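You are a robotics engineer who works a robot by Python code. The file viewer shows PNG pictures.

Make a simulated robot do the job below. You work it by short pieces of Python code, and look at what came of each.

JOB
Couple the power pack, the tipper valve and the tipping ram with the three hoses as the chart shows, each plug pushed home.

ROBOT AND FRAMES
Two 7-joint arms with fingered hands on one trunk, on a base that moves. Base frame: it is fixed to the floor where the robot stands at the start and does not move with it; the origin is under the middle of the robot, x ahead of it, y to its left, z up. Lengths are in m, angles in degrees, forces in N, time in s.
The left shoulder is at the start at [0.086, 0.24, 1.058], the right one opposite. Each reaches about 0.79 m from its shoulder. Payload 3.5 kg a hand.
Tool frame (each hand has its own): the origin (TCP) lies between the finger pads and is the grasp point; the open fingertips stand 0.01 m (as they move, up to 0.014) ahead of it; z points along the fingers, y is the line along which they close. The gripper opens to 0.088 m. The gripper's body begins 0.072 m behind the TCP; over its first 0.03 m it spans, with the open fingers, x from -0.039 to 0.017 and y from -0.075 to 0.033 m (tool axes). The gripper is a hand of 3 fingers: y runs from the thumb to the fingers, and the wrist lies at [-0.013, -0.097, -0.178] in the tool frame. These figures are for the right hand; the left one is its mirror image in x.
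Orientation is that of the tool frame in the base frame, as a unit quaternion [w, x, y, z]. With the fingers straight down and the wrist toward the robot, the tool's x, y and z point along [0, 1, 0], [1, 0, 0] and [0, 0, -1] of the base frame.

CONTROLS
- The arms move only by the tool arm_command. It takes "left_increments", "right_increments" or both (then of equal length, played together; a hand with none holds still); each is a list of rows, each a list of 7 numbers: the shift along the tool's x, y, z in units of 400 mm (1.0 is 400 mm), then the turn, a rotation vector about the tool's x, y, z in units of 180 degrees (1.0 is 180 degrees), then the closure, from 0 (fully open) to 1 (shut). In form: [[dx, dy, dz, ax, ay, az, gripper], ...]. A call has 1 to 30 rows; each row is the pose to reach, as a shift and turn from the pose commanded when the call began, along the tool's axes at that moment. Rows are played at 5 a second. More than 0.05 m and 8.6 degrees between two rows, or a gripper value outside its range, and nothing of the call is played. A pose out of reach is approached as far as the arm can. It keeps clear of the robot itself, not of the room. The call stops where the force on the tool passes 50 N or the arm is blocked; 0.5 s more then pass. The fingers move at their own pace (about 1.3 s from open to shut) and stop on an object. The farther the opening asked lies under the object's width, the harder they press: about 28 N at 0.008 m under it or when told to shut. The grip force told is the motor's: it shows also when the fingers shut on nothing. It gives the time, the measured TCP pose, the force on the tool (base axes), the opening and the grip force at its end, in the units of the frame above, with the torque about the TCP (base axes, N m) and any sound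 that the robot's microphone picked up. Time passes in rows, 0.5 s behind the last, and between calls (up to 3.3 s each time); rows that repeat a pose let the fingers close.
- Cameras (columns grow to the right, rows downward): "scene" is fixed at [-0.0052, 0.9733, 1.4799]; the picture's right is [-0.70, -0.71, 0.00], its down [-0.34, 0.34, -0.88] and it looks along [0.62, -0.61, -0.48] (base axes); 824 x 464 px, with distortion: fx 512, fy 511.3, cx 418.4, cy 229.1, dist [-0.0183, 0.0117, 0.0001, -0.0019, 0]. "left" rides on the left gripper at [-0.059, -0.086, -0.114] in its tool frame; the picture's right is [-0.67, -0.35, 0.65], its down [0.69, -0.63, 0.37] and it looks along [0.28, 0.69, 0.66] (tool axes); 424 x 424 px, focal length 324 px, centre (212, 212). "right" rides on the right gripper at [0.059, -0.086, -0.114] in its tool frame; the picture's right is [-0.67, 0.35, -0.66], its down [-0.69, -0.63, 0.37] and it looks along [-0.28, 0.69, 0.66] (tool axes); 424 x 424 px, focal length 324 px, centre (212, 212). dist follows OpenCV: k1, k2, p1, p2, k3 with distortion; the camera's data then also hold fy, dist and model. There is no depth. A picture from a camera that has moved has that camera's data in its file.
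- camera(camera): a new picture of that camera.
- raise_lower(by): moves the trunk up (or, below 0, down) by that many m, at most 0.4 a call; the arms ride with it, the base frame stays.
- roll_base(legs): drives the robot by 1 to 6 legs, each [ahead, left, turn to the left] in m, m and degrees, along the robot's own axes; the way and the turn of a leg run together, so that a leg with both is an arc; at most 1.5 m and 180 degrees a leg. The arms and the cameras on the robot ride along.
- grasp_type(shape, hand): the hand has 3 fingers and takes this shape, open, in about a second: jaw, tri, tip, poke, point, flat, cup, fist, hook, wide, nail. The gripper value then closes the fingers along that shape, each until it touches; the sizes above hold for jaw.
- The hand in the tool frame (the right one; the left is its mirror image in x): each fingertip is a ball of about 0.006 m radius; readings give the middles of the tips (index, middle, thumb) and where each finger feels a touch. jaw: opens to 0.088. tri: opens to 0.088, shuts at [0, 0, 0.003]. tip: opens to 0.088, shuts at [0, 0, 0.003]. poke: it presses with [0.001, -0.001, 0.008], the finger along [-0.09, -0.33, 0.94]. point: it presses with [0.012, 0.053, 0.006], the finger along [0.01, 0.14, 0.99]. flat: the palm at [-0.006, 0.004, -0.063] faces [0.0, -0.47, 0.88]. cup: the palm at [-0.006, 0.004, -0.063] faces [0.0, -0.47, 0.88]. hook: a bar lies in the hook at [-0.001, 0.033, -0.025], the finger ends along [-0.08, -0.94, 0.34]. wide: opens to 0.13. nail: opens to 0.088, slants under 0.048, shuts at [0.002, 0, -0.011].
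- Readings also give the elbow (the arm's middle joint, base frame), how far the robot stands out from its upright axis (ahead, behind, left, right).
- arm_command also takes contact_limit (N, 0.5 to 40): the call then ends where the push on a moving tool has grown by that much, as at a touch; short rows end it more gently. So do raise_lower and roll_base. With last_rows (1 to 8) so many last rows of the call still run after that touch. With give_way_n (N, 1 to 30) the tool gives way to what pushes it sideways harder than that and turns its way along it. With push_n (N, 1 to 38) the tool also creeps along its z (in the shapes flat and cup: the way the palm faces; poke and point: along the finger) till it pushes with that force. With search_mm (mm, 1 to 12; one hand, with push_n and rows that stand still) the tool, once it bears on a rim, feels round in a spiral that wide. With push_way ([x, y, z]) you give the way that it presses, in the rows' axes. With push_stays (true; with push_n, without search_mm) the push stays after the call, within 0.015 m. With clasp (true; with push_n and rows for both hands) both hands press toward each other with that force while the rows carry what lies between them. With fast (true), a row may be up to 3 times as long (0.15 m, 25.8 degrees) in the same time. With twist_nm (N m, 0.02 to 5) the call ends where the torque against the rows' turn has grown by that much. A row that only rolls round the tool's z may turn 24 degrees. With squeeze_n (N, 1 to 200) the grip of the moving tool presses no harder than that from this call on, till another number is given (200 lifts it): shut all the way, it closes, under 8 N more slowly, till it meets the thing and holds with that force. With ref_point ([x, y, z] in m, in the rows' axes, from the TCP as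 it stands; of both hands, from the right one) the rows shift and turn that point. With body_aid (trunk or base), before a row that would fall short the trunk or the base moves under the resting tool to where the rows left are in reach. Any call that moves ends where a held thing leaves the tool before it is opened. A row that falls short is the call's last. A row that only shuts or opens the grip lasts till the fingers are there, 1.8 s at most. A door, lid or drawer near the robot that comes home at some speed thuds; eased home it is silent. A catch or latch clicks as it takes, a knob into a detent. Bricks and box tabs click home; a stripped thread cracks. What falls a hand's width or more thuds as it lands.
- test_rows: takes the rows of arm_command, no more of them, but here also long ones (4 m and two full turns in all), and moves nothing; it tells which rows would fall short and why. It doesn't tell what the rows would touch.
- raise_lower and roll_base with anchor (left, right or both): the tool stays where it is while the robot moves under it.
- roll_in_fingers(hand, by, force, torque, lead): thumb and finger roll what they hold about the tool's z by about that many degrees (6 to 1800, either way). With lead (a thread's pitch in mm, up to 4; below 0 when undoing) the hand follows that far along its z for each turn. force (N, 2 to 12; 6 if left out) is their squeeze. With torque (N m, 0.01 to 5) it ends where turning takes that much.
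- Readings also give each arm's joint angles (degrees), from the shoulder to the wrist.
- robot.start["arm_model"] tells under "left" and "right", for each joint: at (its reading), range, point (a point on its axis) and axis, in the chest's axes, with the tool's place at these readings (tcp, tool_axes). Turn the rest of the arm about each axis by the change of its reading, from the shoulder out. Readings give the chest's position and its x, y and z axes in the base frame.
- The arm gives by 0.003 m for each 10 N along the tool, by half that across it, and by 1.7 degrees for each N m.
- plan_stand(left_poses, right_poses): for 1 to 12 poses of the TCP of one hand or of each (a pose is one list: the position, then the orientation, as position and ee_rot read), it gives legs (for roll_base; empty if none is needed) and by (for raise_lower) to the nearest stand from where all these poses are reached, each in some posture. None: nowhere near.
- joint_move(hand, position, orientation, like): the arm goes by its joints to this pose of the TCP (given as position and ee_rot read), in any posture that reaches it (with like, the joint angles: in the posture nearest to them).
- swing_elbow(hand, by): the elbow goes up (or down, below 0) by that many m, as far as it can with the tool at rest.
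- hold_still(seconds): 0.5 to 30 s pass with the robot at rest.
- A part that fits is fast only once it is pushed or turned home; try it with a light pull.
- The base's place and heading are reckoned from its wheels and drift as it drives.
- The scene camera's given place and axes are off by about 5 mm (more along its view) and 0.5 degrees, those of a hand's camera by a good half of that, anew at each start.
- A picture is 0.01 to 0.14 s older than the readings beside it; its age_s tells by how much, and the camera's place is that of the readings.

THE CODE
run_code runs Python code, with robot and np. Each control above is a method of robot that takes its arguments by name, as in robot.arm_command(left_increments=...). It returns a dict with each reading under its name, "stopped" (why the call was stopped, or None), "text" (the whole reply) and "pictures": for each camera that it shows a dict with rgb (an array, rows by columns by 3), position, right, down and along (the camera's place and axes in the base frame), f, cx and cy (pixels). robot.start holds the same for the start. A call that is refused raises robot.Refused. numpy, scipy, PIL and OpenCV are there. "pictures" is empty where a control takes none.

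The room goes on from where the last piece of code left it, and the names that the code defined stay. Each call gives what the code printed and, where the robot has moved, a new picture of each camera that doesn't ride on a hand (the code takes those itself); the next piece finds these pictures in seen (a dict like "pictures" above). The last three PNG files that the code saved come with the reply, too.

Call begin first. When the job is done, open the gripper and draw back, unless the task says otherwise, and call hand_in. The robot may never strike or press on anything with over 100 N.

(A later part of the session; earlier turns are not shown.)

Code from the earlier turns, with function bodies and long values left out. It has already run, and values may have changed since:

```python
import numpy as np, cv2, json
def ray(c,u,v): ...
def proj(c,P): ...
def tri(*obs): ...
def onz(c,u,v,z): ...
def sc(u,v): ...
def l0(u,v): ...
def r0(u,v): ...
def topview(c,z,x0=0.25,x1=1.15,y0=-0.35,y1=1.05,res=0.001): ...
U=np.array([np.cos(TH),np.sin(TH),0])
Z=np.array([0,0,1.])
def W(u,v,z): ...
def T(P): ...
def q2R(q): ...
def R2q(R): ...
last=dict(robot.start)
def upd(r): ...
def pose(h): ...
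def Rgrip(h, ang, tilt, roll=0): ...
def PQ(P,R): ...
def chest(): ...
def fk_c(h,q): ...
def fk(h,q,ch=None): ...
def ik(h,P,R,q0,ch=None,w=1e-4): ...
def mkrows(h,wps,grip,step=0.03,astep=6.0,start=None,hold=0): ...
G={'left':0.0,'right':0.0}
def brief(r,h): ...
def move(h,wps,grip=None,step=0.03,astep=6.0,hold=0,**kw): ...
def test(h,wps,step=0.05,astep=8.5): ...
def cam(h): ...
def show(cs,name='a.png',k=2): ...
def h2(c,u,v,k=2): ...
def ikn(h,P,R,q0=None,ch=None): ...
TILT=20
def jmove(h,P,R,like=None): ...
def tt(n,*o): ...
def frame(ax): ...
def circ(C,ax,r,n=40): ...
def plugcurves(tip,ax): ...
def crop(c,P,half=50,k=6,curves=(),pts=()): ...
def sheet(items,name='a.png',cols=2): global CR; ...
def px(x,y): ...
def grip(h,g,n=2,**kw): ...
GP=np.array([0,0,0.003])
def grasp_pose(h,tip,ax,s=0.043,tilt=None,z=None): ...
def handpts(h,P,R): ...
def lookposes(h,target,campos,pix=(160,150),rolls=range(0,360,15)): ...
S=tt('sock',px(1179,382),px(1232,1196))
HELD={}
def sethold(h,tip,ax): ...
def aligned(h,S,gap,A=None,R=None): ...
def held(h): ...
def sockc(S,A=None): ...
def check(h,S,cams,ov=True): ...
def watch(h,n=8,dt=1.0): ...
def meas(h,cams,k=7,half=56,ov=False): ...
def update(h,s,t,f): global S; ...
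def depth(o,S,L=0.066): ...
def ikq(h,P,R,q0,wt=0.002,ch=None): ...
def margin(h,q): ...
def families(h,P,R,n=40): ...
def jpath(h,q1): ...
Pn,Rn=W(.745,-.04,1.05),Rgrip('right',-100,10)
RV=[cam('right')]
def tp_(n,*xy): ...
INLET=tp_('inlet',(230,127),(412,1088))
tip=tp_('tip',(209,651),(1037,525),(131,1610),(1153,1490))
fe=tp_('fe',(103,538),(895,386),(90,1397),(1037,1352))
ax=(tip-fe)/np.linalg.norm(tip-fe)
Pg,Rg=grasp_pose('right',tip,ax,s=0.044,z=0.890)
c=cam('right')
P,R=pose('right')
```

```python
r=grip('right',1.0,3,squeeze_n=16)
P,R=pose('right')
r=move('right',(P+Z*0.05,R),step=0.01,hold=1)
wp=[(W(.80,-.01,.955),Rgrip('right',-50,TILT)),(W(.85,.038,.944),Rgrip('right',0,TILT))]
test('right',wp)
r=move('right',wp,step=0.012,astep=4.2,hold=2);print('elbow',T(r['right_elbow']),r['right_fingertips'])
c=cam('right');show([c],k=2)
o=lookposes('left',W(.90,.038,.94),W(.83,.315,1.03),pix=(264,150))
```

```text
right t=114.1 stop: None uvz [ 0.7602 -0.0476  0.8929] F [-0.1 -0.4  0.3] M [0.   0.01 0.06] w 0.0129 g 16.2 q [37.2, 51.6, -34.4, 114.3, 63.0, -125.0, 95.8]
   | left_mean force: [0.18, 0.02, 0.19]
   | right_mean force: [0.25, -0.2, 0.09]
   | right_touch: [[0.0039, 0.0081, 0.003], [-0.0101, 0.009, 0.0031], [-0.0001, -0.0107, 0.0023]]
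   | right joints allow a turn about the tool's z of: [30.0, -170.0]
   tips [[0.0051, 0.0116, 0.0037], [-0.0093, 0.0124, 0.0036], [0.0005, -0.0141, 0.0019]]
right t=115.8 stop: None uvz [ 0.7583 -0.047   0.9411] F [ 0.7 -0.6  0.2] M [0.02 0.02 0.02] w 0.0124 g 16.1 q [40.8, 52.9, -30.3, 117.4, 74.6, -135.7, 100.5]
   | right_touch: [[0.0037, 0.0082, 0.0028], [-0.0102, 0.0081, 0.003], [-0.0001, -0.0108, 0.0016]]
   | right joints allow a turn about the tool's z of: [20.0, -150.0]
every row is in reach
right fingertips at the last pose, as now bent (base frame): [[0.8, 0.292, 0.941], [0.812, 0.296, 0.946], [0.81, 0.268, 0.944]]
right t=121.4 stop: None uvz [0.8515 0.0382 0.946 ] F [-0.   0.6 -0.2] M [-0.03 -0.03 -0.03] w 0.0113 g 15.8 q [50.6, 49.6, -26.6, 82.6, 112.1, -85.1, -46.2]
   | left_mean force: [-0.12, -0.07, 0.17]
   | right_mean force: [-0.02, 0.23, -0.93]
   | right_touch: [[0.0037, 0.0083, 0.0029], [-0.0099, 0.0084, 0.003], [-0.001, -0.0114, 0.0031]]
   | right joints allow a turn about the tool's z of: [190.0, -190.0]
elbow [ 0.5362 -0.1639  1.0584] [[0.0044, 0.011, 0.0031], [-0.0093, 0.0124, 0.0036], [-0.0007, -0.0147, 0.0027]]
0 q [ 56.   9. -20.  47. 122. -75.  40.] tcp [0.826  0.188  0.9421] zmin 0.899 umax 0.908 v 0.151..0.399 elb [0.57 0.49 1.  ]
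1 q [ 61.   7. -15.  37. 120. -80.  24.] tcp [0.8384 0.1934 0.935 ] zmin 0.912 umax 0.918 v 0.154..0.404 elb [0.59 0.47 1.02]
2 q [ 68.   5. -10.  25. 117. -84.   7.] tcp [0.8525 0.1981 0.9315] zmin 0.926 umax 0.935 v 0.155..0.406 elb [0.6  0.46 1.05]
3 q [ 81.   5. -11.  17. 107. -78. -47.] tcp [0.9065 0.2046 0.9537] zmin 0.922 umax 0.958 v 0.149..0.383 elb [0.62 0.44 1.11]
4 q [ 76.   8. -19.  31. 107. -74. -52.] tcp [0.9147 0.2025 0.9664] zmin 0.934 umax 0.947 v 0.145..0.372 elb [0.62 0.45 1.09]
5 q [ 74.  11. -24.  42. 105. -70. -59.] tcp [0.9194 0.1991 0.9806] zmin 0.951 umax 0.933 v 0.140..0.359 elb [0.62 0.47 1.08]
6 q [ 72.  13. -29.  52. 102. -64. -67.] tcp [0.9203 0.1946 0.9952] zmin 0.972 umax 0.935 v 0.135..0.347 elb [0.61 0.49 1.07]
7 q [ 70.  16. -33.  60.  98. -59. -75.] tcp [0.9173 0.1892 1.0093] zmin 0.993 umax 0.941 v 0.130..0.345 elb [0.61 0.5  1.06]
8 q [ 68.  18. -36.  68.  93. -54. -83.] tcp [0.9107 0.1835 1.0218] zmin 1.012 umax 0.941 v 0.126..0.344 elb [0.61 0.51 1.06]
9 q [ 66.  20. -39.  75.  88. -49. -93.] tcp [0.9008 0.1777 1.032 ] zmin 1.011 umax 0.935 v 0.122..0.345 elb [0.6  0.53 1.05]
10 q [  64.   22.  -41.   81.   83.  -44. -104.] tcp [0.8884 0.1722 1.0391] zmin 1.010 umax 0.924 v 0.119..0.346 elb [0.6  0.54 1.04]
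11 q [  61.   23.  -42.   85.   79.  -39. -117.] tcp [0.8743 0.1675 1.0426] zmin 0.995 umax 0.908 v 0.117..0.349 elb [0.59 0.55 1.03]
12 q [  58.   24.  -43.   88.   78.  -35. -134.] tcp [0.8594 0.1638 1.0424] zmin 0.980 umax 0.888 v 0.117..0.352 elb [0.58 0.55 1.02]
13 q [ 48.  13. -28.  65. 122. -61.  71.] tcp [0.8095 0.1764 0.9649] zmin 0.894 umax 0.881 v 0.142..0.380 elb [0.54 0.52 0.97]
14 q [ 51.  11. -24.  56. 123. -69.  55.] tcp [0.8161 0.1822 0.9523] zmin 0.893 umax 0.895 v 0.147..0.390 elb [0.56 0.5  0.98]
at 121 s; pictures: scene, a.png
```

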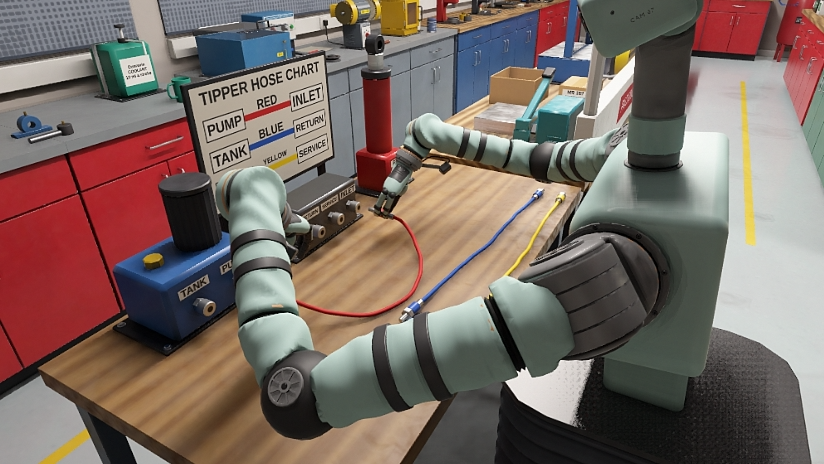

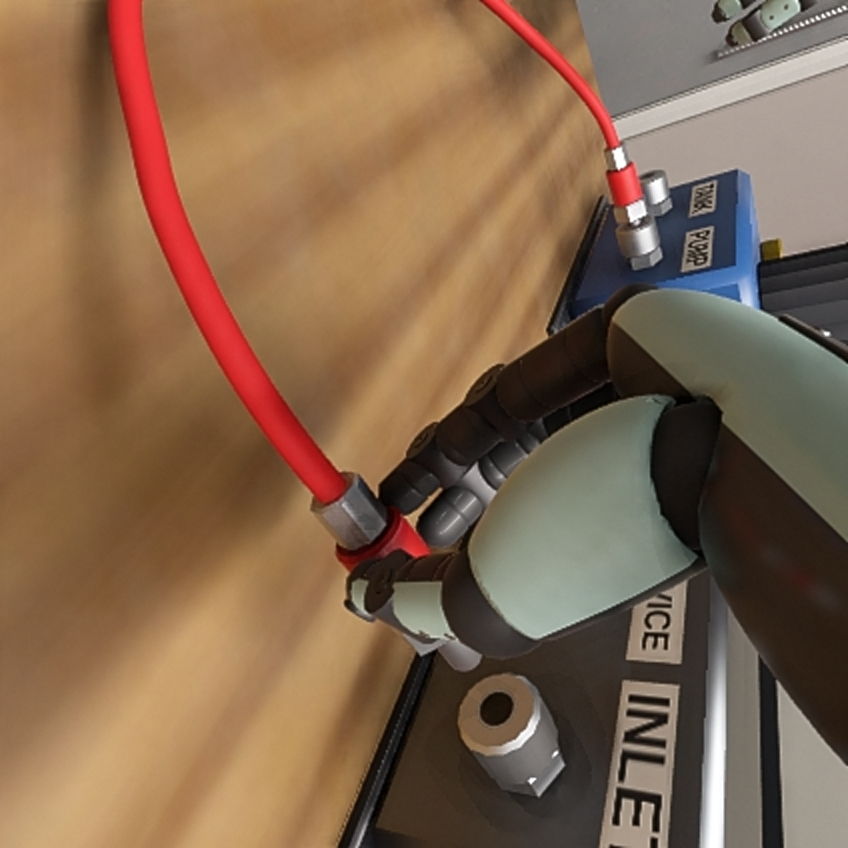

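```python
k=o[11]
P,R=pose('left')
wp=[(P+W(-.01,-.05,.05),R),(k['P'],k['R'])]
test('left',wp)
r=move('left',wp,grip=0.9,step=0.02,astep=5,hold=2);print(T(r['left_elbow']))
P,R=pose('right');HELD['right']=(GP+0.044*np.array([-np.cos(np.radians(TILT)),0,np.sin(np.radians(TILT))]),np.array([-np.cos(np.radians(TILT)),0,np.sin(np.radians(TILT))]))
cr=cam('right');cl=cam('left')
def meas(h,cams,k=8,half=50,ahead=0.012):
    tp,a=held(h)
    sheet([crop(c,X,half,k) for c in cams for X in (tp+a*ahead,tp-a*.055)])
meas('right',[cr,cl],ahead=.016)
```

```text
every row is in reach
left fingertips at the last pose, as now bent (base frame): [[0.787, 0.393, 1.024], [0.785, 0.386, 1.038], [0.797, 0.436, 1.054]]
left t=126.9 stop: None uvz [0.8748 0.1682 1.0393] F [-0.4 -0.3 -0.4] M [-0.02  0.03  0.02] w 0.0093 g 0.1 q [56.4, 16.9, -33.3, 85.5, 76.9, -48.7, -119.4]
   | left_mean force: [0.23, -0.12, 0.11]
   | right_mean force: [-0.14, -0.03, -0.51]
   | right_touch: [[0.0039, 0.0075, 0.0033], [-0.0094, 0.008, 0.0028], [0.0002, -0.011, 0.0024]]
   | left joints allow a turn about the tool's z of: [270.0, -80.0]
[0.5767 0.5264 1.0015]
at 127 s; pictures: scene, a.png
```

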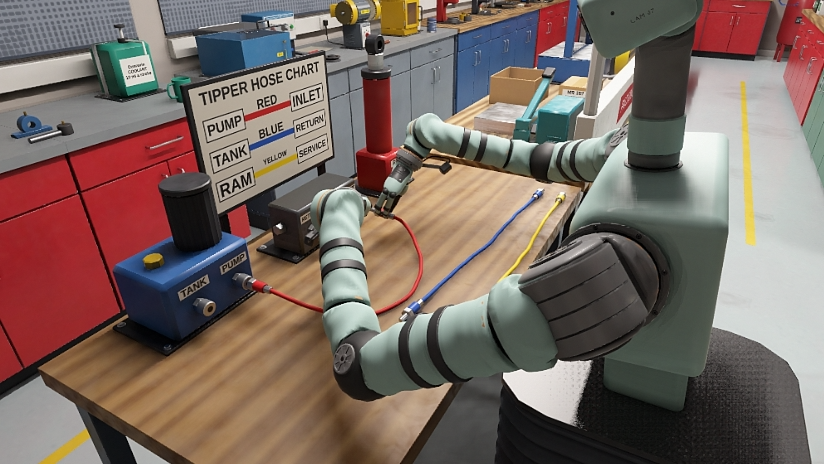

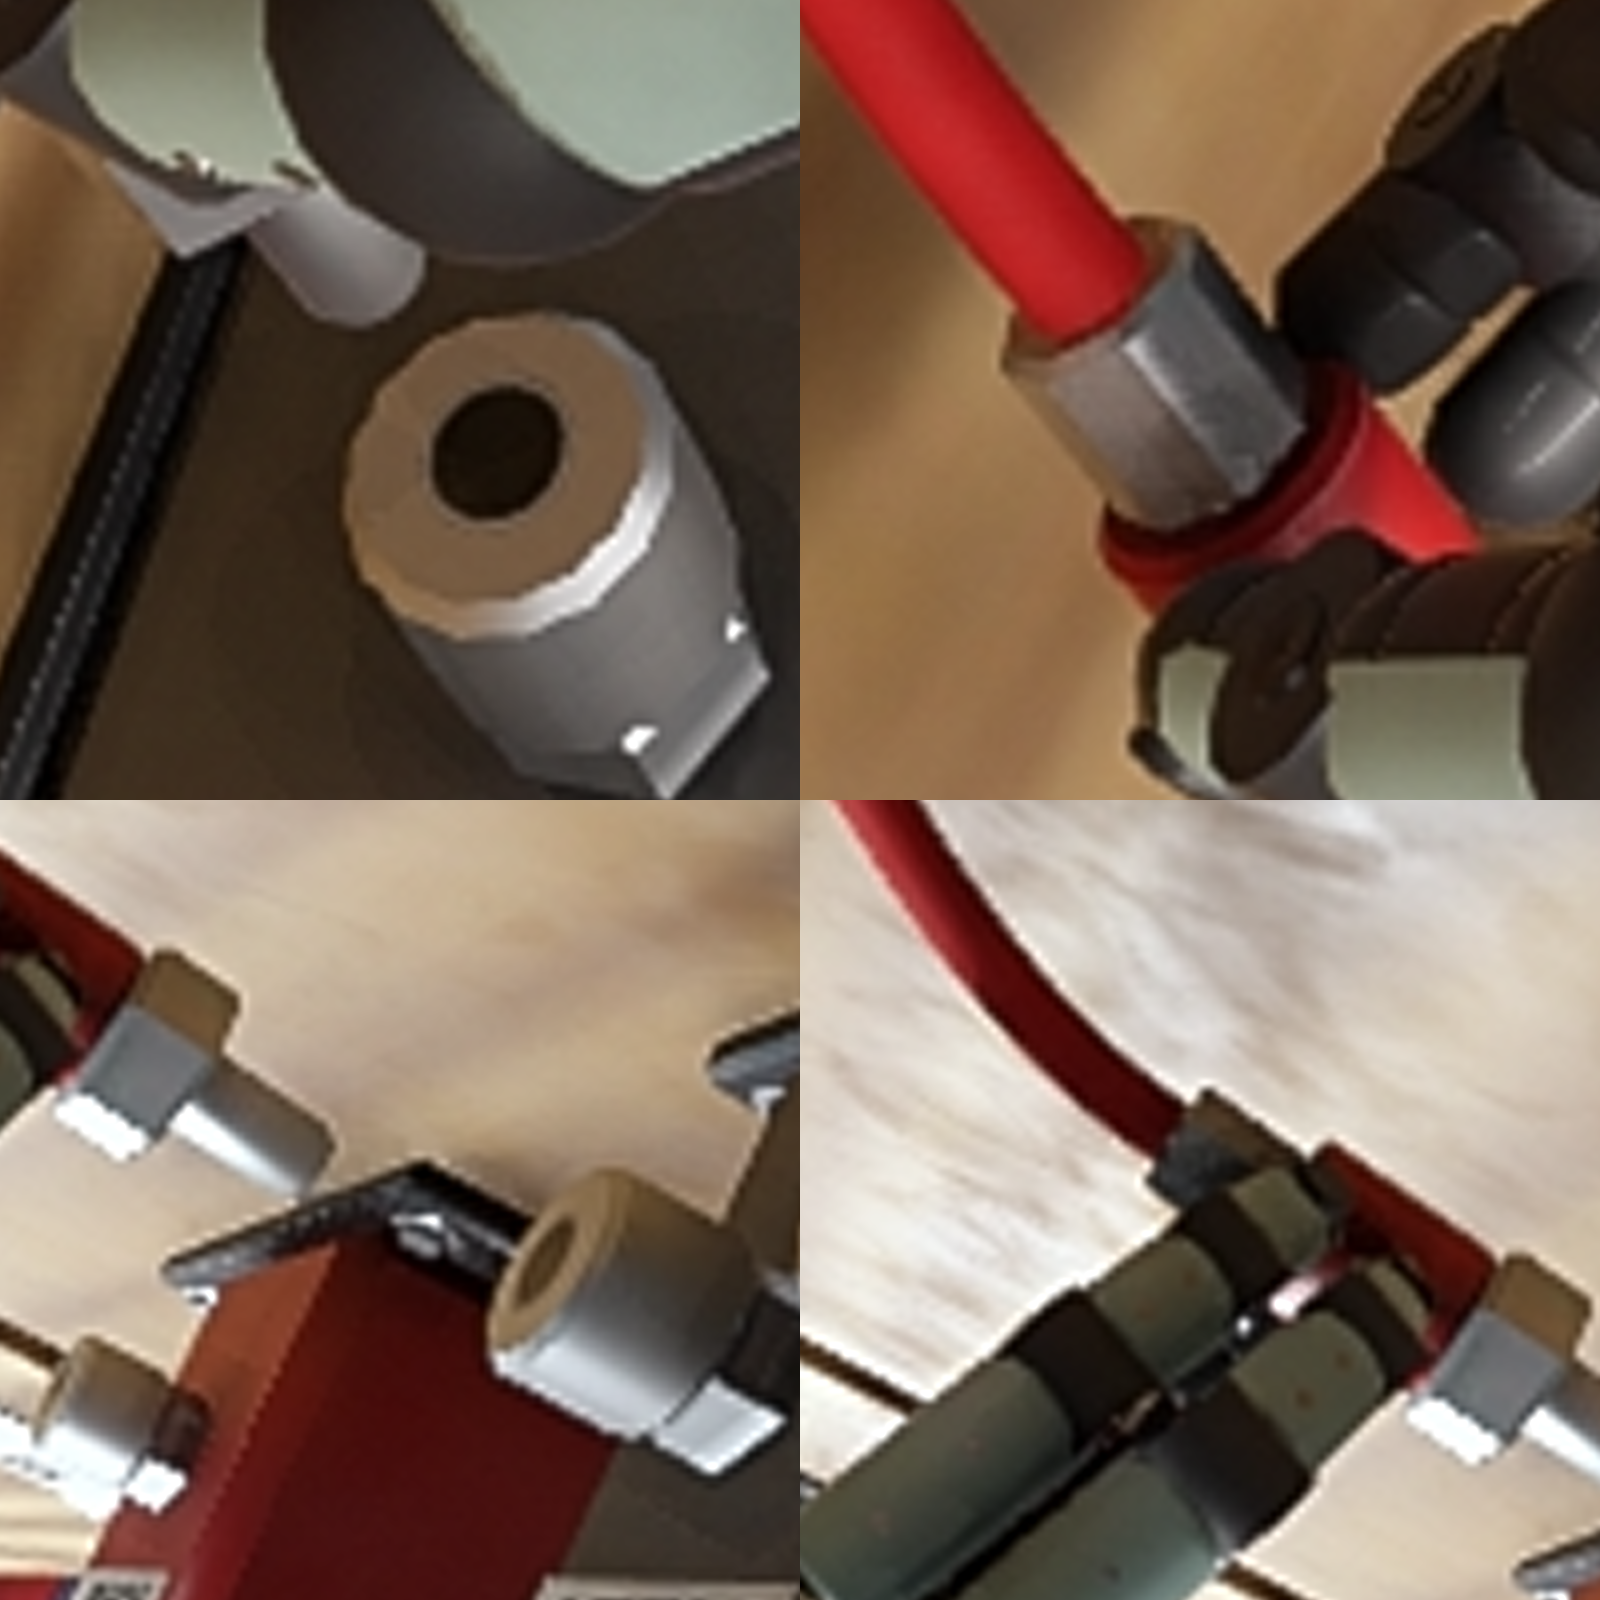

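```python
update('right',[(497,453),(545,1268)],[(364,272),(317,1170)],[(1087,290),(1175,1137)])
r=move('right',aligned('right',S,0.005),step=0.004,astep=1,hold=3)
r=upd(robot.hold_still(seconds=1.5))
cr=cam('right');cl=cam('left');meas('right',[cr,cl],k=10,half=40,ahead=0)
```

```text
sock [0.9289 0.0419 0.9424] [0.6 0.6]
tip [0.9008 0.0387 0.9439] [0.6 0.6]
ferr [0.8349 0.0386 0.9369] [0.9 0.9]
axis [0.9944 0.0019 0.1052] len 0.0662602164885667 tip-sock [-0.0281 -0.0032  0.0015]
held (array([-0.0459,  0.0026,  0.0179]), array([-0.9691,  0.007 ,  0.2467]))
right t=129.0 stop: None uvz [0.8779 0.04   0.9506] F [-0.2 -0.7 -0.1] M [-0.02  0.01 -0.02] w 0.0117 g 15.8 q [59.5, 45.5, -30.2, 68.5, 117.3, -92.3, -45.7]
   | left_mean force: [0.24, -0.06, -0.09]
   | right_mean force: [-0.01, 0.54, -0.53]
   | right_touch: [[0.004, 0.0079, 0.0035], [-0.0096, 0.0079, 0.0034], [-0.0002, -0.0106, 0.0028]]
   | right joints allow a turn about the tool's z of: [220.0, -70.0]
at 131 s; pictures: scene, a.png
```

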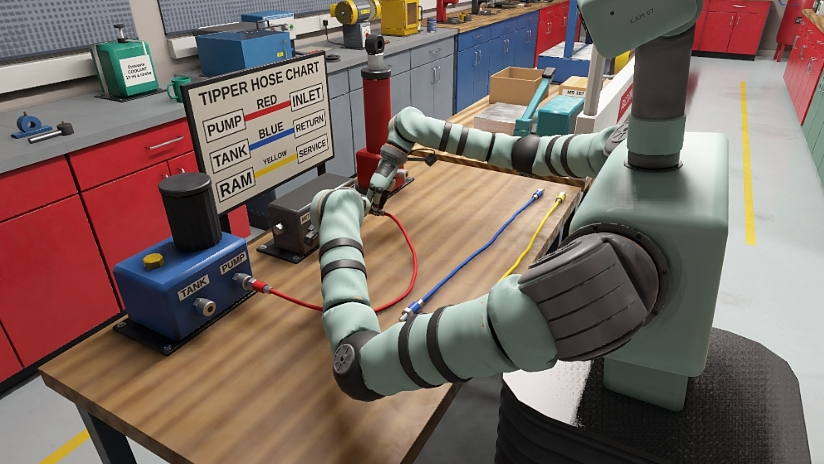

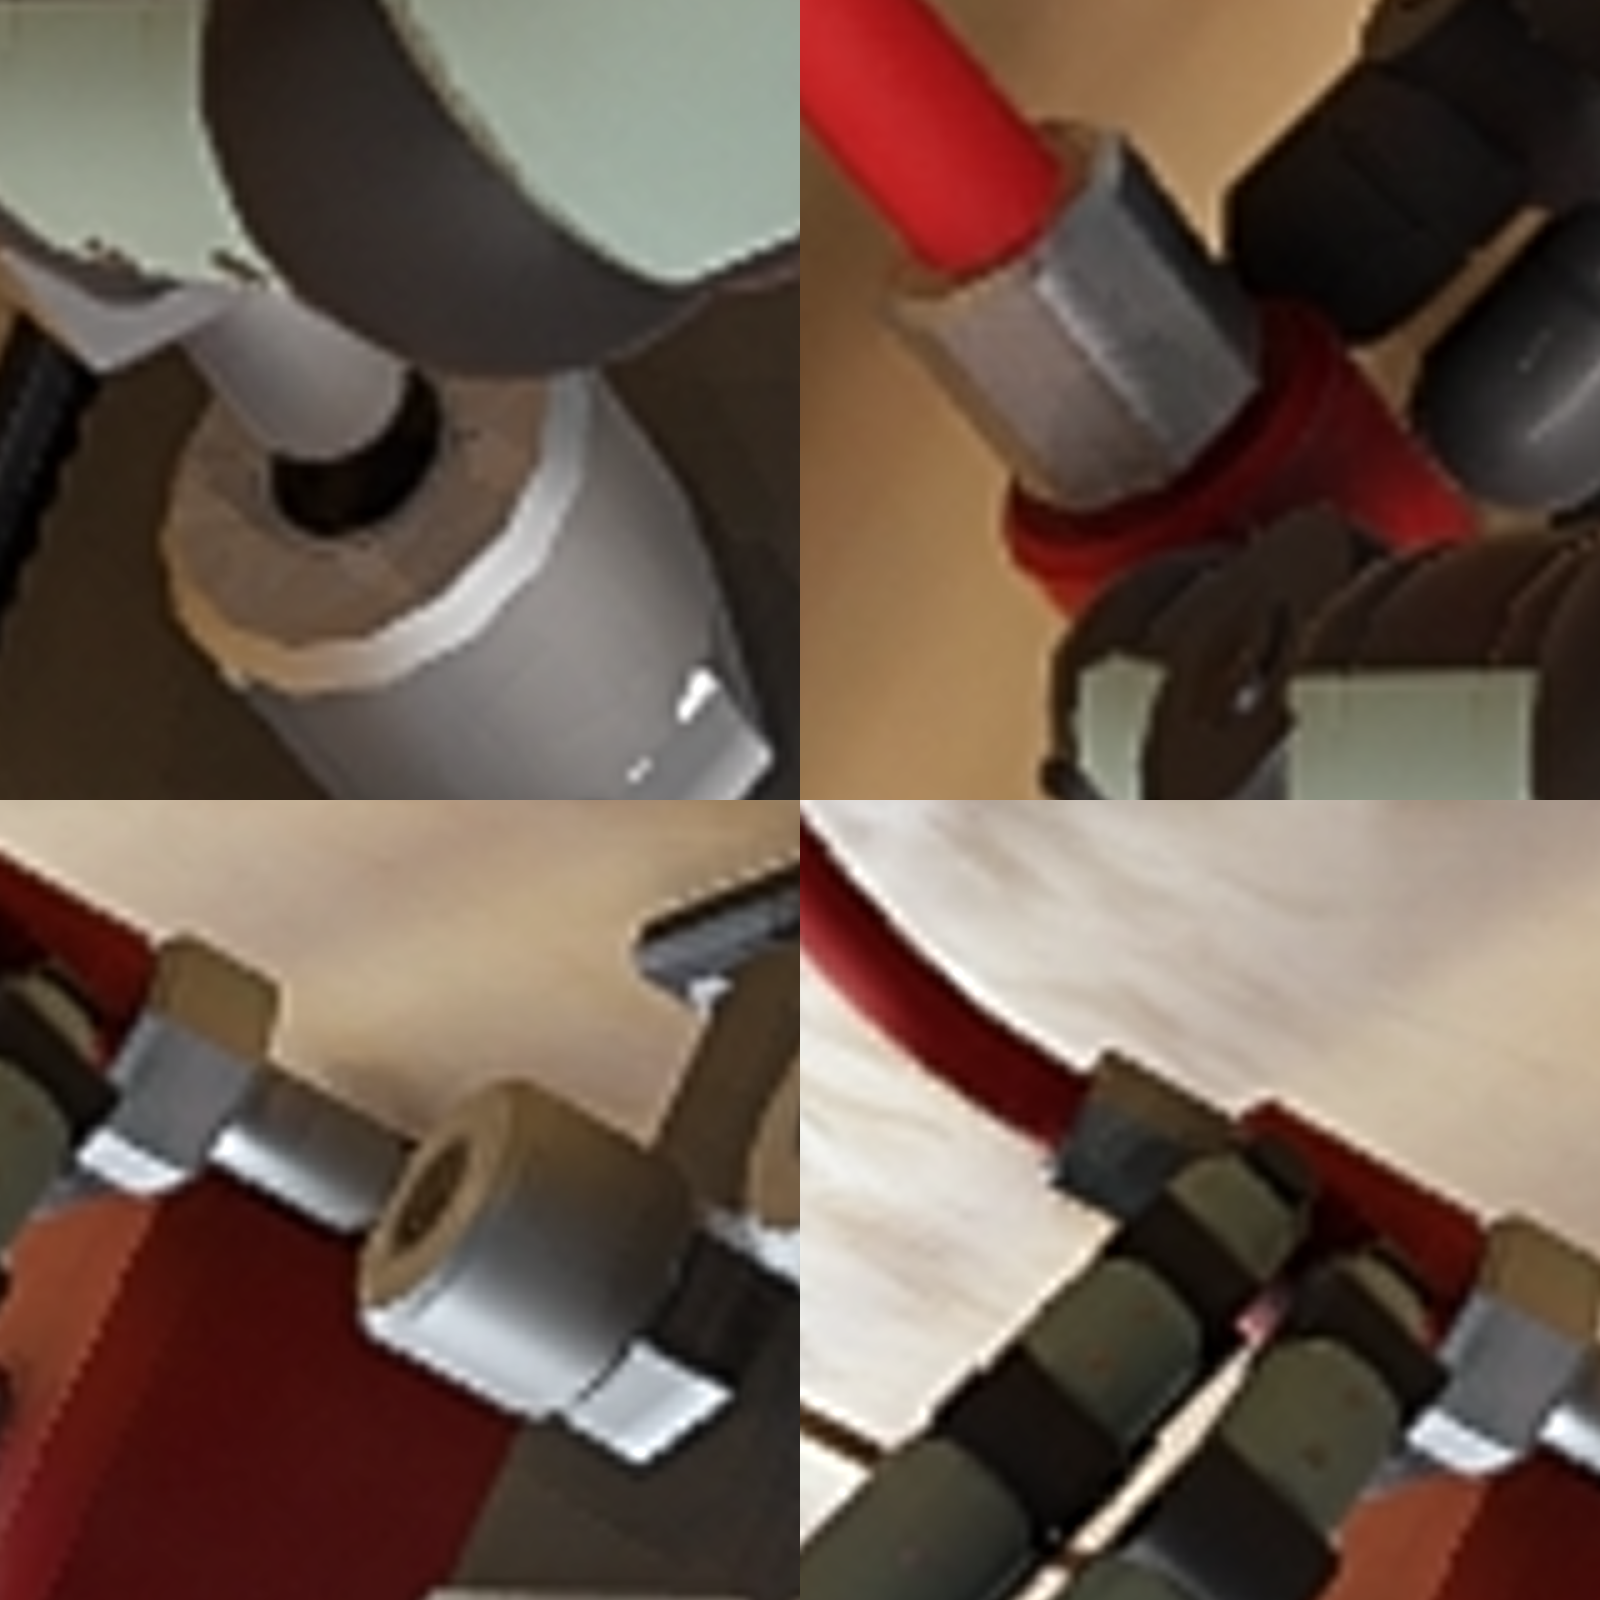

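```python
update('right',[(357,452),(432,1197)],[(333,392),(385,1190)],[(1000,222),(1078,1120)])
def rel(h,d,n=1,hold=2,quiet=False,**kw):
    P,R=pose(h)
    rows=[[float(x) for x in np.r_[R.T@d*(i+1)/n/0.4,0,0,0,G[h]]] for i in range(n)]
    rows+=[rows[-1]]*hold
    r=upd(robot.arm_command(**{h+'_increments':rows},**kw))
    if not quiet: brief(r,h)
    return r
tp,a=held('right');d=S-tp;d=d-U*(d@U);print(T(d))
r=rel('right',d+U*0.001)
def feed(h,oc,n,step=0.0015,fmax=12,half=40,k=4):
    its=[]
    for i in range(n):
        r=rel(h,U*step,quiet=True,hold=3)
        F=T(r[h+'_mean force']);tp,a=held(h)
        extra=[l for l in r['text'].split('\n') if not l.startswith(('time_s','left','right','trunk travel','robot x','stands out','chest '))]
        print(i,'pred',np.round(T(tp-S)*1000,1),'F',np.round(F,1),'M',np.round(T(r[h+'_ft_torque']),2),'tips x',[t[0] for t in r[h+'_fingertips']],r['stopped'],extra)
        its.append(crop(cam(oc),S-U*.012,half,k))
        if -F[0]>fmax: break
    sheet(its,cols=5)
feed('right','left',15,fmax=9)
```

```text
sock [0.9291 0.0409 0.9414] [0.6 0.6]
tip [0.9243 0.0413 0.9428] [1. 1.]
ferr [0.8585 0.0411 0.9425] [0.9 0.9]
axis [1.     0.0039 0.0045] len 0.06581771135495955 tip-sock [-0.0047  0.0004  0.0013]
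held (array([-0.0431,  0.0015,  0.0189]), array([-0.9703,  0.0062,  0.242 ]))
[ 0.     -0.0004 -0.0013]
right t=131.2 stop: None uvz [0.8777 0.0394 0.9482] F [-0.   0.6 -1.5] M [ 0.01 -0.    0.01] w 0.0111 g 16.2 q [59.6, 45.3, -30.1, 67.9, 117.3, -92.4, -46.1]
   | left_mean force: [0.13, -0.5, -0.14]
   | right_mean force: [-0.19, 0.25, -0.42]
   | right_touch: [[0.0053, 0.0068, 0.0046], [-0.0091, 0.0074, 0.0035], [-0.0001, -0.0113, 0.0028]]
   | right joints allow a turn about the tool's z of: [220.0, -60.0]
0 pred [-4.3  0.4 -0.8] F [-0.1  0.1 -0.6] M [-0.02  0.02  0.  ] tips x [0.0049, -0.0093, -0.0015] None []
1 pred [-2.4 -0.6 -0.2] F [ 0.1 -0.  -0.4] M [ 0.04 -0.01 -0.01] tips x [0.0049, -0.0093, -0.0002] None []
2 pred [-2.8  0.3  0.6] F [-0.3  0.7 -0.7] M [ 0.   -0.02 -0.01] tips x [0.0049, -0.0093, -0.0003] None []
3 pred [ 1.2  0.3 -1.9] F [ 0.1 -0.  -0.4] M [-0.02 -0.03  0.  ] tips x [0.0042, -0.0093, -0.0004] None []
4 pred [ 2.   0.4 -2. ] F [ 0.3 -0.3 -0.6] M [0.   0.   0.02] tips x [0.0042, -0.0093, -0.0004] None []
5 pred [ 3.9  1.3 -0.2] F [-1.8 -0.4 -0.6] M [-0.    0.02  0.03] tips x [0.0042, -0.0093, -0.0001] None []
6 pred [ 2.4  1.  -0.5] F [-3.9  0.2 -0.3] M [-0.02  0.04 -0.02] tips x [0.0042, -0.0093, -0.0001] None []
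7 pred [ 4.6  1.4 -0.5] F [-7.   0.8  0.2] M [-0.    0.06 -0.01] tips x [0.0042, -0.0093, -0.0001] None []
8 pred [ 5.8  1.1 -0.5] F [-9.1  1.   0.1] M [0.01 0.04 0.  ] tips x [0.0042, -0.0088, -0.0001] None []
at 140 s; pictures: scene, a.png
```

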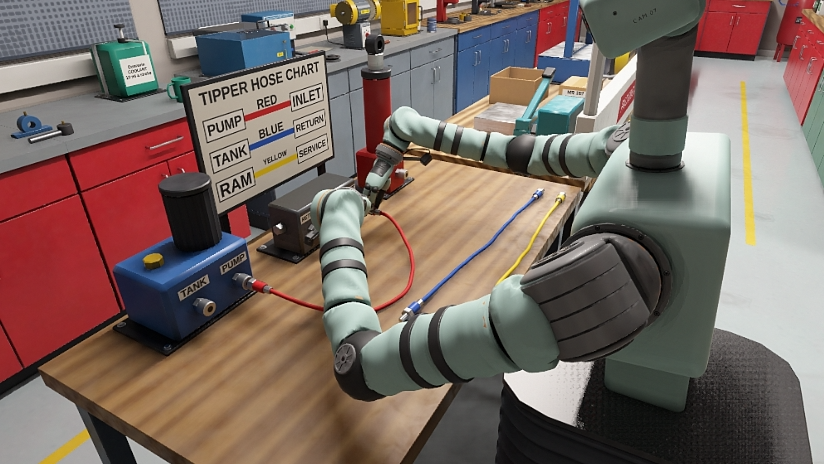

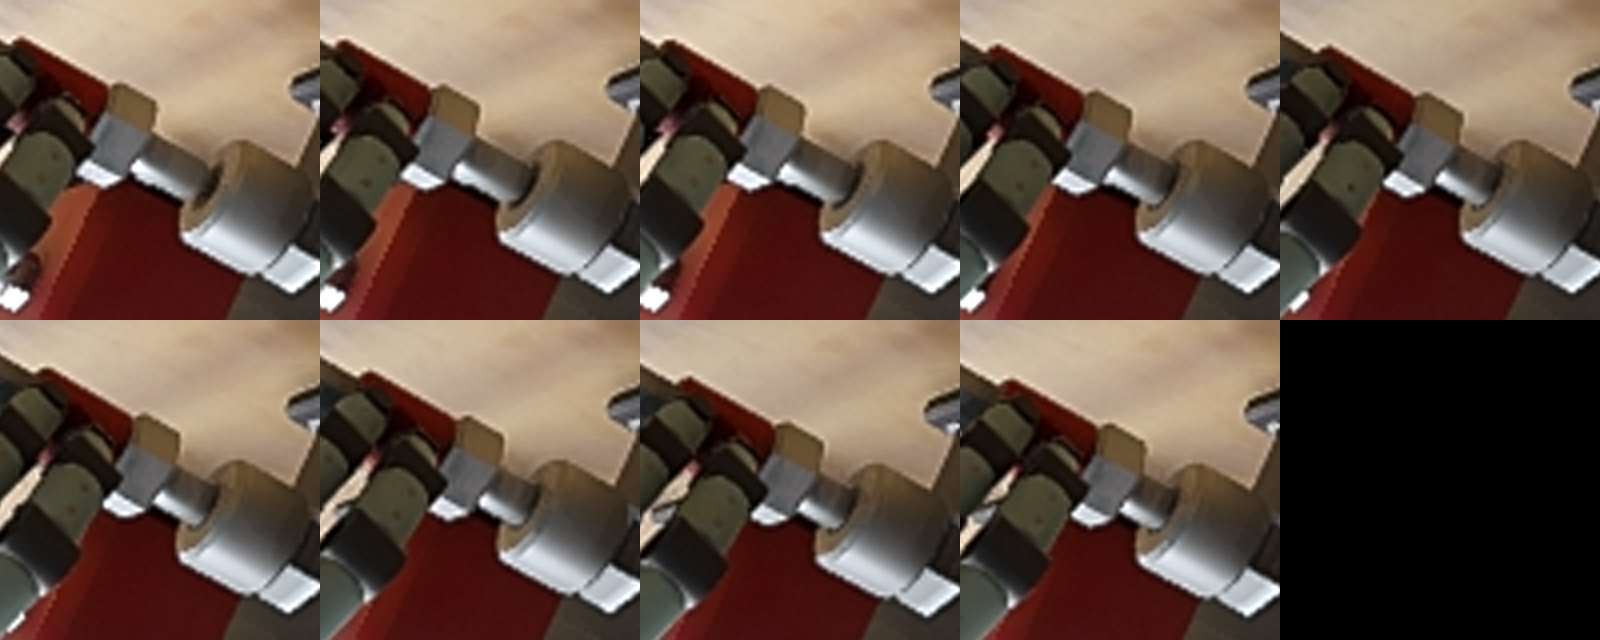

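```python
r=grip('right',1.0,2,squeeze_n=25)
feed('right','left',10,fmax=19)
```

```text
right t=140.3 stop: None uvz [0.8888 0.0393 0.9489] F [-8.1  0.6  1.2] M [ 0.04 -0.   -0.01] w 0.0113 g 25.0 q [61.9, 43.3, -30.3, 62.3, 117.2, -93.1, -48.5]
   | left_mean force: [-0.21, 0.16, -0.09]
   | right_mean force: [-7.68, -1.87, 0.0]
   | right_touch: [[0.0063, 0.0083, 0.0047], [-0.0098, 0.0079, 0.0026], [0.0008, -0.0103, 0.0025]]
   | right joints allow a turn about the tool's z of: [210.0, -40.0]
   tips [[0.006, 0.0097, 0.0036], [-0.0084, 0.011, 0.0026], [0.0015, -0.0154, 0.0034]]
0 pred [ 7.7  0.9 -0.4] F [-9.8  0.3  0.7] M [ 0.02 -0.01 -0.04] tips x [0.0066, -0.0094, 0.0002] None []
1 pred [10.  -0.4 -1.4] F [-6.9 -0.1  0.4] M [ 0.01 -0.01 -0.02] tips x [0.0066, -0.0094, 0.0002] None []
2 pred [12.9 -0.1  1. ] F [-7.4 -0.1  0.2] M [0.02 0.   0.  ] tips x [0.0066, -0.0094, 0.0002] None []
3 pred [14.1  0.5 -0.8] F [-10.2  -0.    0.5] M [ 0.02  0.04 -0.03] tips x [0.0066, -0.0094, 0.0002] None []
4 pred [12.3  0.2  0.3] F [-12.8  -0.1   0.6] M [0.   0.05 0.  ] tips x [0.0066, -0.0094, 0.0002] None []
5 pred [12.7  0.3 -0.1] F [-15.    0.3   1. ] M [0.03 0.04 0.  ] tips x [0.0066, -0.0094, 0.0011] None []
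6 pred [14.   0.6 -1.2] F [-17.    2.1   1.4] M [0.02 0.07 0.02] tips x [0.0032, -0.0094, 0.0011] None []
7 pred [16.1  1.7 -0.2] F [-16.3   1.7   1.7] M [-0.01  0.03  0.12] tips x [0.0032, -0.0094, 0.004] None []
8 pred [16.3  0.4 -0.1] F [-16.3   2.4   0.8] M [-0.02  0.08  0.08] tips x [0.0032, -0.0094, 0.004] None []
9 pred [18.4  1.7  0.9] F [-17.1   2.    1.2] M [-0.03  0.05  0.15] tips x [0.0032, -0.0094, 0.0045] None []
at 150 s; pictures: scene, a.png
```

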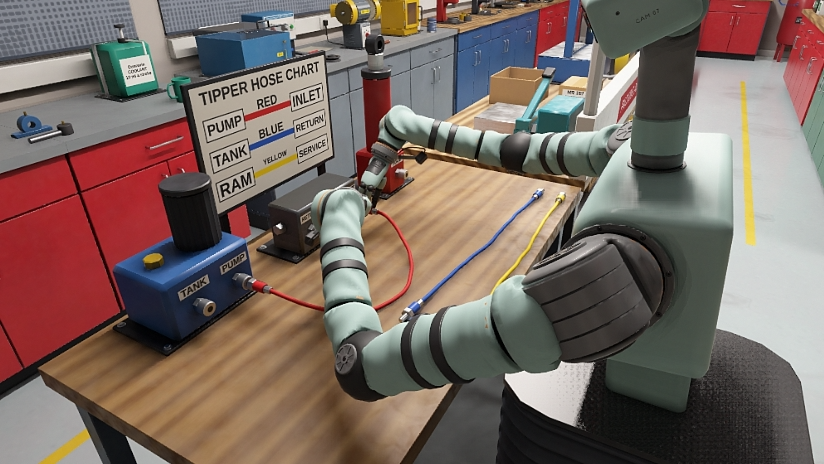

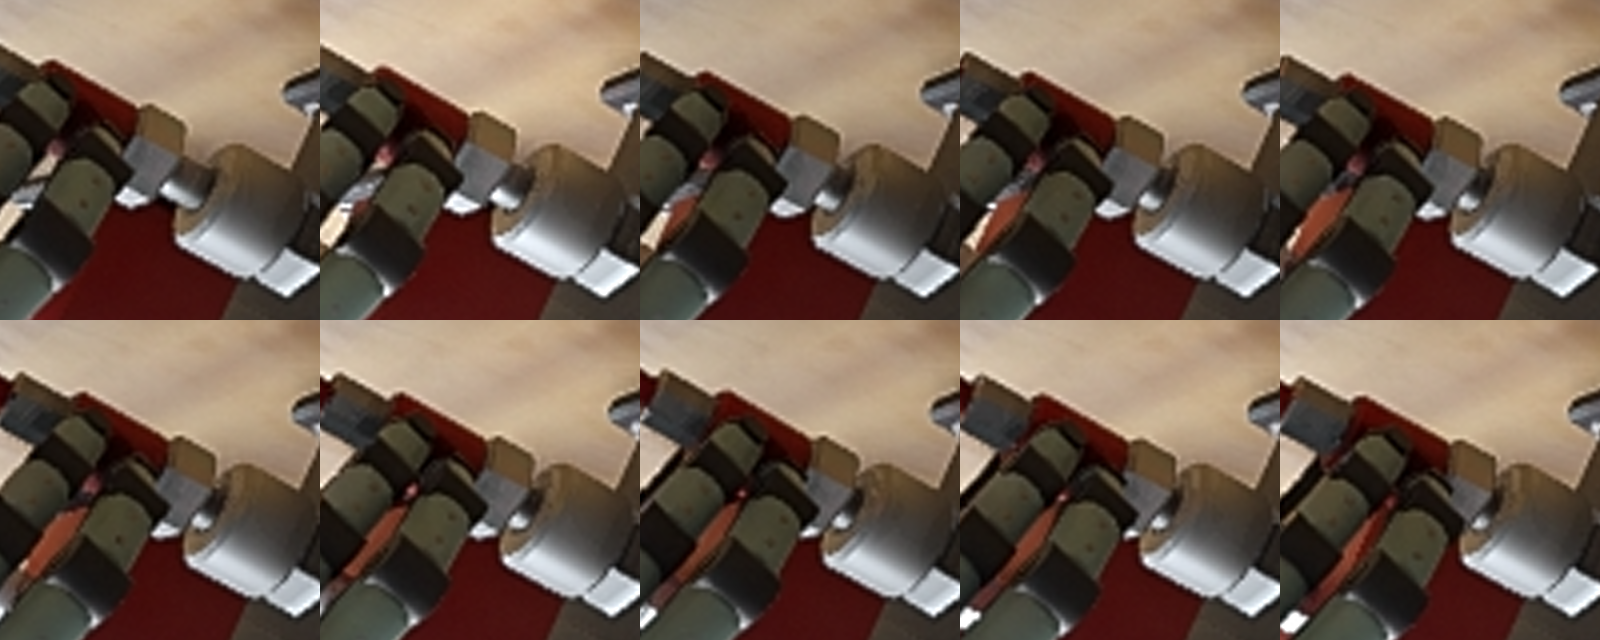

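```python
fr=[cam('left')]
uv=tuple(int(x) for x in np.round(proj(fr[0],S-U*.006)))
r=upd(robot.hold_still(seconds=3));print(T(r['right_mean force']));fr.append(cam('left'))
r=grip('right',1.0,2,squeeze_n=200)
r=rel('right',U*.003,2);fr.append(cam('left'))
r=rel('right',U*.003,2);fr.append(cam('left'))
sheet([crop(c,uv,28,14) for c in fr])
```

```text
[-16.9795   1.5748   1.36  ]
right t=153.1 stop: None uvz [0.9009 0.0397 0.9507] F [-14.9   0.7   1.4] M [0.03 0.04 0.  ] w 0.0109 g 27.5 q [64.9, 40.9, -30.4, 55.5, 117.2, -94.2, -51.6]
   | left_mean force: [0.39, 0.11, -0.06]
   | right_mean force: [-16.11, -2.98, 1.64]
   | right_touch: [[0.0064, 0.0094, 0.0034], [-0.0073, 0.0079, 0.0027], [0.0047, -0.0095, 0.0019]]
   | right joints allow a turn about the tool's z of: [210.0, -30.0]
   tips [[0.0073, 0.0111, 0.0041], [-0.0079, 0.0122, 0.0027], [0.0053, -0.0149, 0.0015]]
right t=154.0 stop: None uvz [0.9034 0.0408 0.9501] F [-19.   2.   1.] M [-0.04  0.07  0.11] w 0.0102 g 28.0 q [65.6, 40.3, -30.4, 53.8, 117.3, -94.5, -52.4]
   | left_mean force: [0.23, 0.56, -0.35]
   | right_mean force: [-18.96, -3.61, 1.82]
   | right_touch: [[0.0076, 0.0089, 0.0031], [-0.0093, 0.0077, 0.0028], [0.0056, -0.0105, 0.0017]]
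   | right joints allow a turn about the tool's z of: [210.0, -20.0]
right t=154.9 stop: None uvz [0.9085 0.0412 0.9497] F [-20.    1.8   1.7] M [0.02 0.09 0.14] w 0.01 g 27.6 q [66.5, 39.7, -30.4, 51.8, 117.3, -94.7, -53.3]
   | left_mean force: [0.32, -0.34, 0.39]
   | right_mean force: [-19.35, -3.57, 1.37]
   | right_touch: [[0.0069, 0.0093, 0.0044], [-0.0091, 0.0084, 0.0031], [0.0082, -0.0099, 0.0018]]
   | right joints allow a turn about the tool's z of: [200.0, -20.0]
at 155 s; pictures: scene, a.png
```

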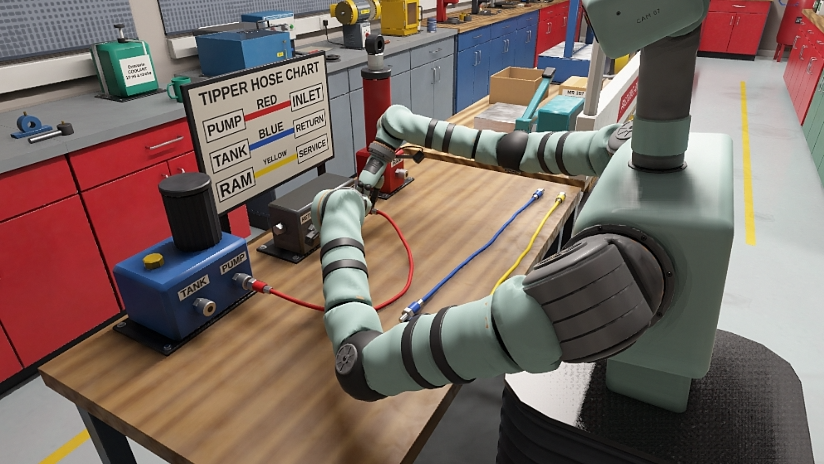

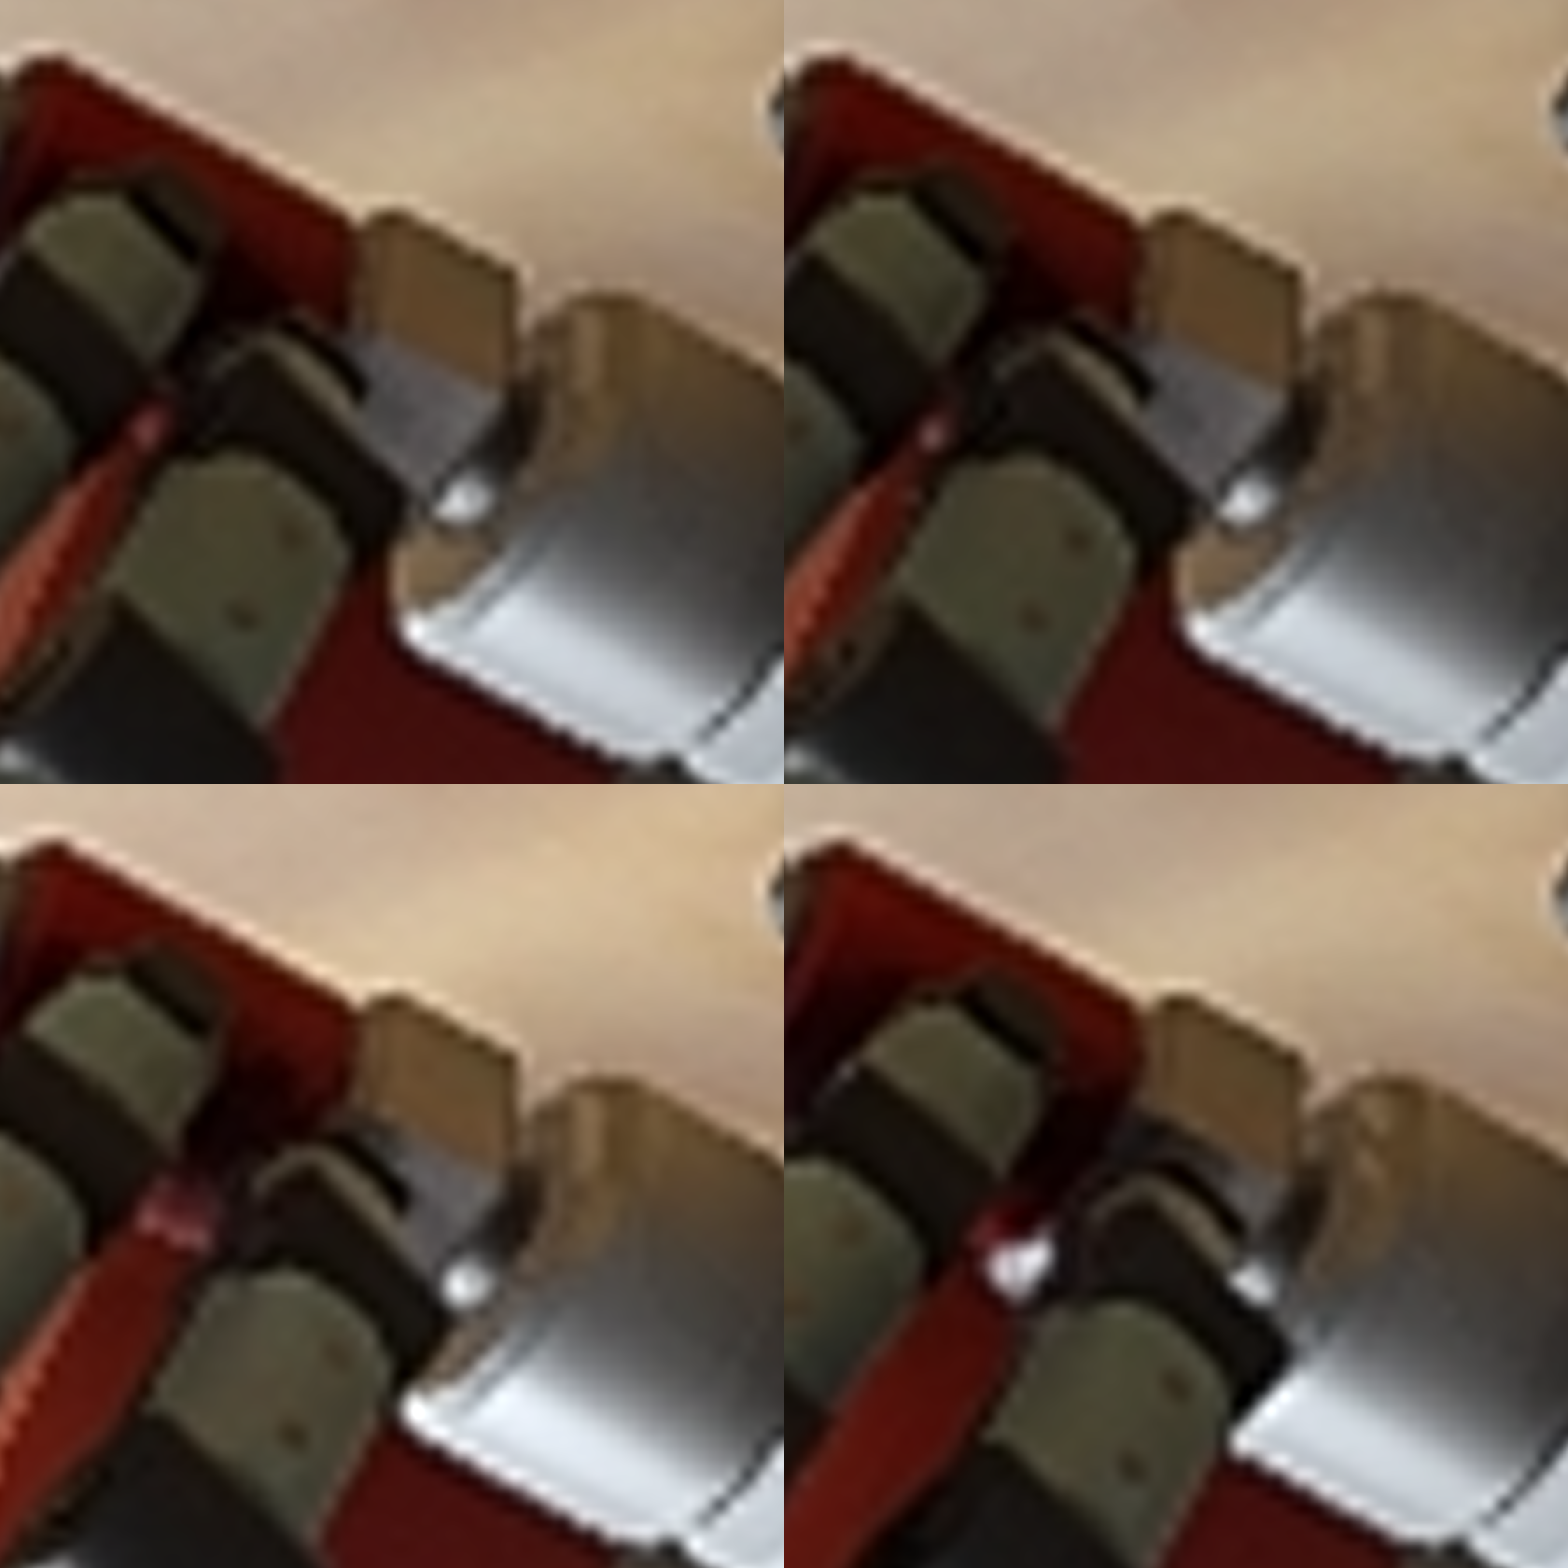

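```python
def unload(h,target=0.0):
    for i in range(6):
        F=T(last[h+'_mean force'] if i else last[h+'_wrist_force'])[0]
        if abs(F-target)<1.5: break
        r=rel(h,U*np.clip((F-target)*0.00045,-0.006,0.006),2,hold=3,quiet=True)
    brief(last,h)
fr2=[fr[-1]]
unload('right',0);fr2.append(cam('left'))
unload('right',6);fr2.append(cam('left'))
unload('right',0)
r=grip('right',0.6,1)
r=rel('right',-U*.02,4,contact_limit=4);fr2.append(cam('left'))
sheet([crop(c,uv,28,14) for c in fr2])
```

```text
right t=157.1 stop: None uvz [0.9052 0.0405 0.9491] F [0.5 1.5 1. ] M [ 0.03 -0.04  0.03] w 0.0098 g 27.9 q [64.6, 41.3, -30.2, 56.4, 117.1, -94.0, -51.4]
   | left_mean force: [0.22, 0.07, -0.25]
   | right_mean force: [0.59, 2.15, 0.19]
   | right_touch: [[0.0067, 0.0095, 0.004], [-0.011, 0.0081, 0.0025], [0.0058, -0.0101, 0.002]]
   | right joints allow a turn about the tool's z of: [210.0, -30.0]
right t=158.2 stop: None uvz [0.9038 0.0395 0.9484] F [6.8 1.5 0.4] M [ 0.02 -0.02  0.02] w 0.0097 g 28.6 q [64.1, 41.5, -30.2, 57.4, 116.9, -93.7, -51.0]
   | left_mean force: [0.23, -0.41, -0.02]
   | right_mean force: [6.42, 2.7, 1.08]
   | right_touch: [[0.0058, 0.0089, 0.0041], [-0.0097, 0.0086, 0.0027], [0.0055, -0.0098, 0.0017]]
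   | right joints allow a turn about the tool's z of: [210.0, -30.0]
right t=159.3 stop: None uvz [0.9045 0.0401 0.9486] F [-0.   0.6 -0.4] M [ 0.01 -0.01  0.15] w 0.0097 g 28.0 q [64.7, 41.0, -30.2, 56.0, 117.0, -94.0, -51.6]
   | left_mean force: [-0.13, -0.13, -0.25]
   | right_mean force: [-0.03, 0.82, 0.1]
   | right_touch: [[0.0061, 0.0089, 0.0034], [-0.0108, 0.0081, 0.0028], [0.0056, -0.01, 0.0025]]
   | right joints allow a turn about the tool's z of: [210.0, -30.0]
right t=160.7 stop: None uvz [0.9045 0.0395 0.9486] F [-0.  -0.1 -0.6] M [ 0.01  0.03 -0.02] w 0.0339 g 0.2 q [64.7, 41.1, -30.2, 56.0, 116.9, -93.9, -51.4]
   | left_mean force: [0.1, 0.12, -0.22]
   | right_mean force: [-0.11, 0.48, -0.15]
   | right joints allow a turn about the tool's z of: [210.0, -30.0]
   tips [[0.0052, 0.0241, 0.0028], [-0.0115, 0.0241, 0.0029], [0.0014, -0.0248, 0.0037]]
right t=162.1 stop: None uvz [0.8855 0.0408 0.9468] F [ 0.1  0.3 -0.1] M [-0.   -0.01  0.01] w 0.0344 g 0.0 q [60.6, 44.0, -29.8, 64.7, 117.3, -92.9, -47.5]
   | left_mean force: [0.2, -0.05, 0.19]
   | right_mean force: [0.3, 0.4, 0.29]
   | right joints allow a turn about the tool's z of: [210.0, -50.0]
at 162 s; pictures: scene, a.png
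```

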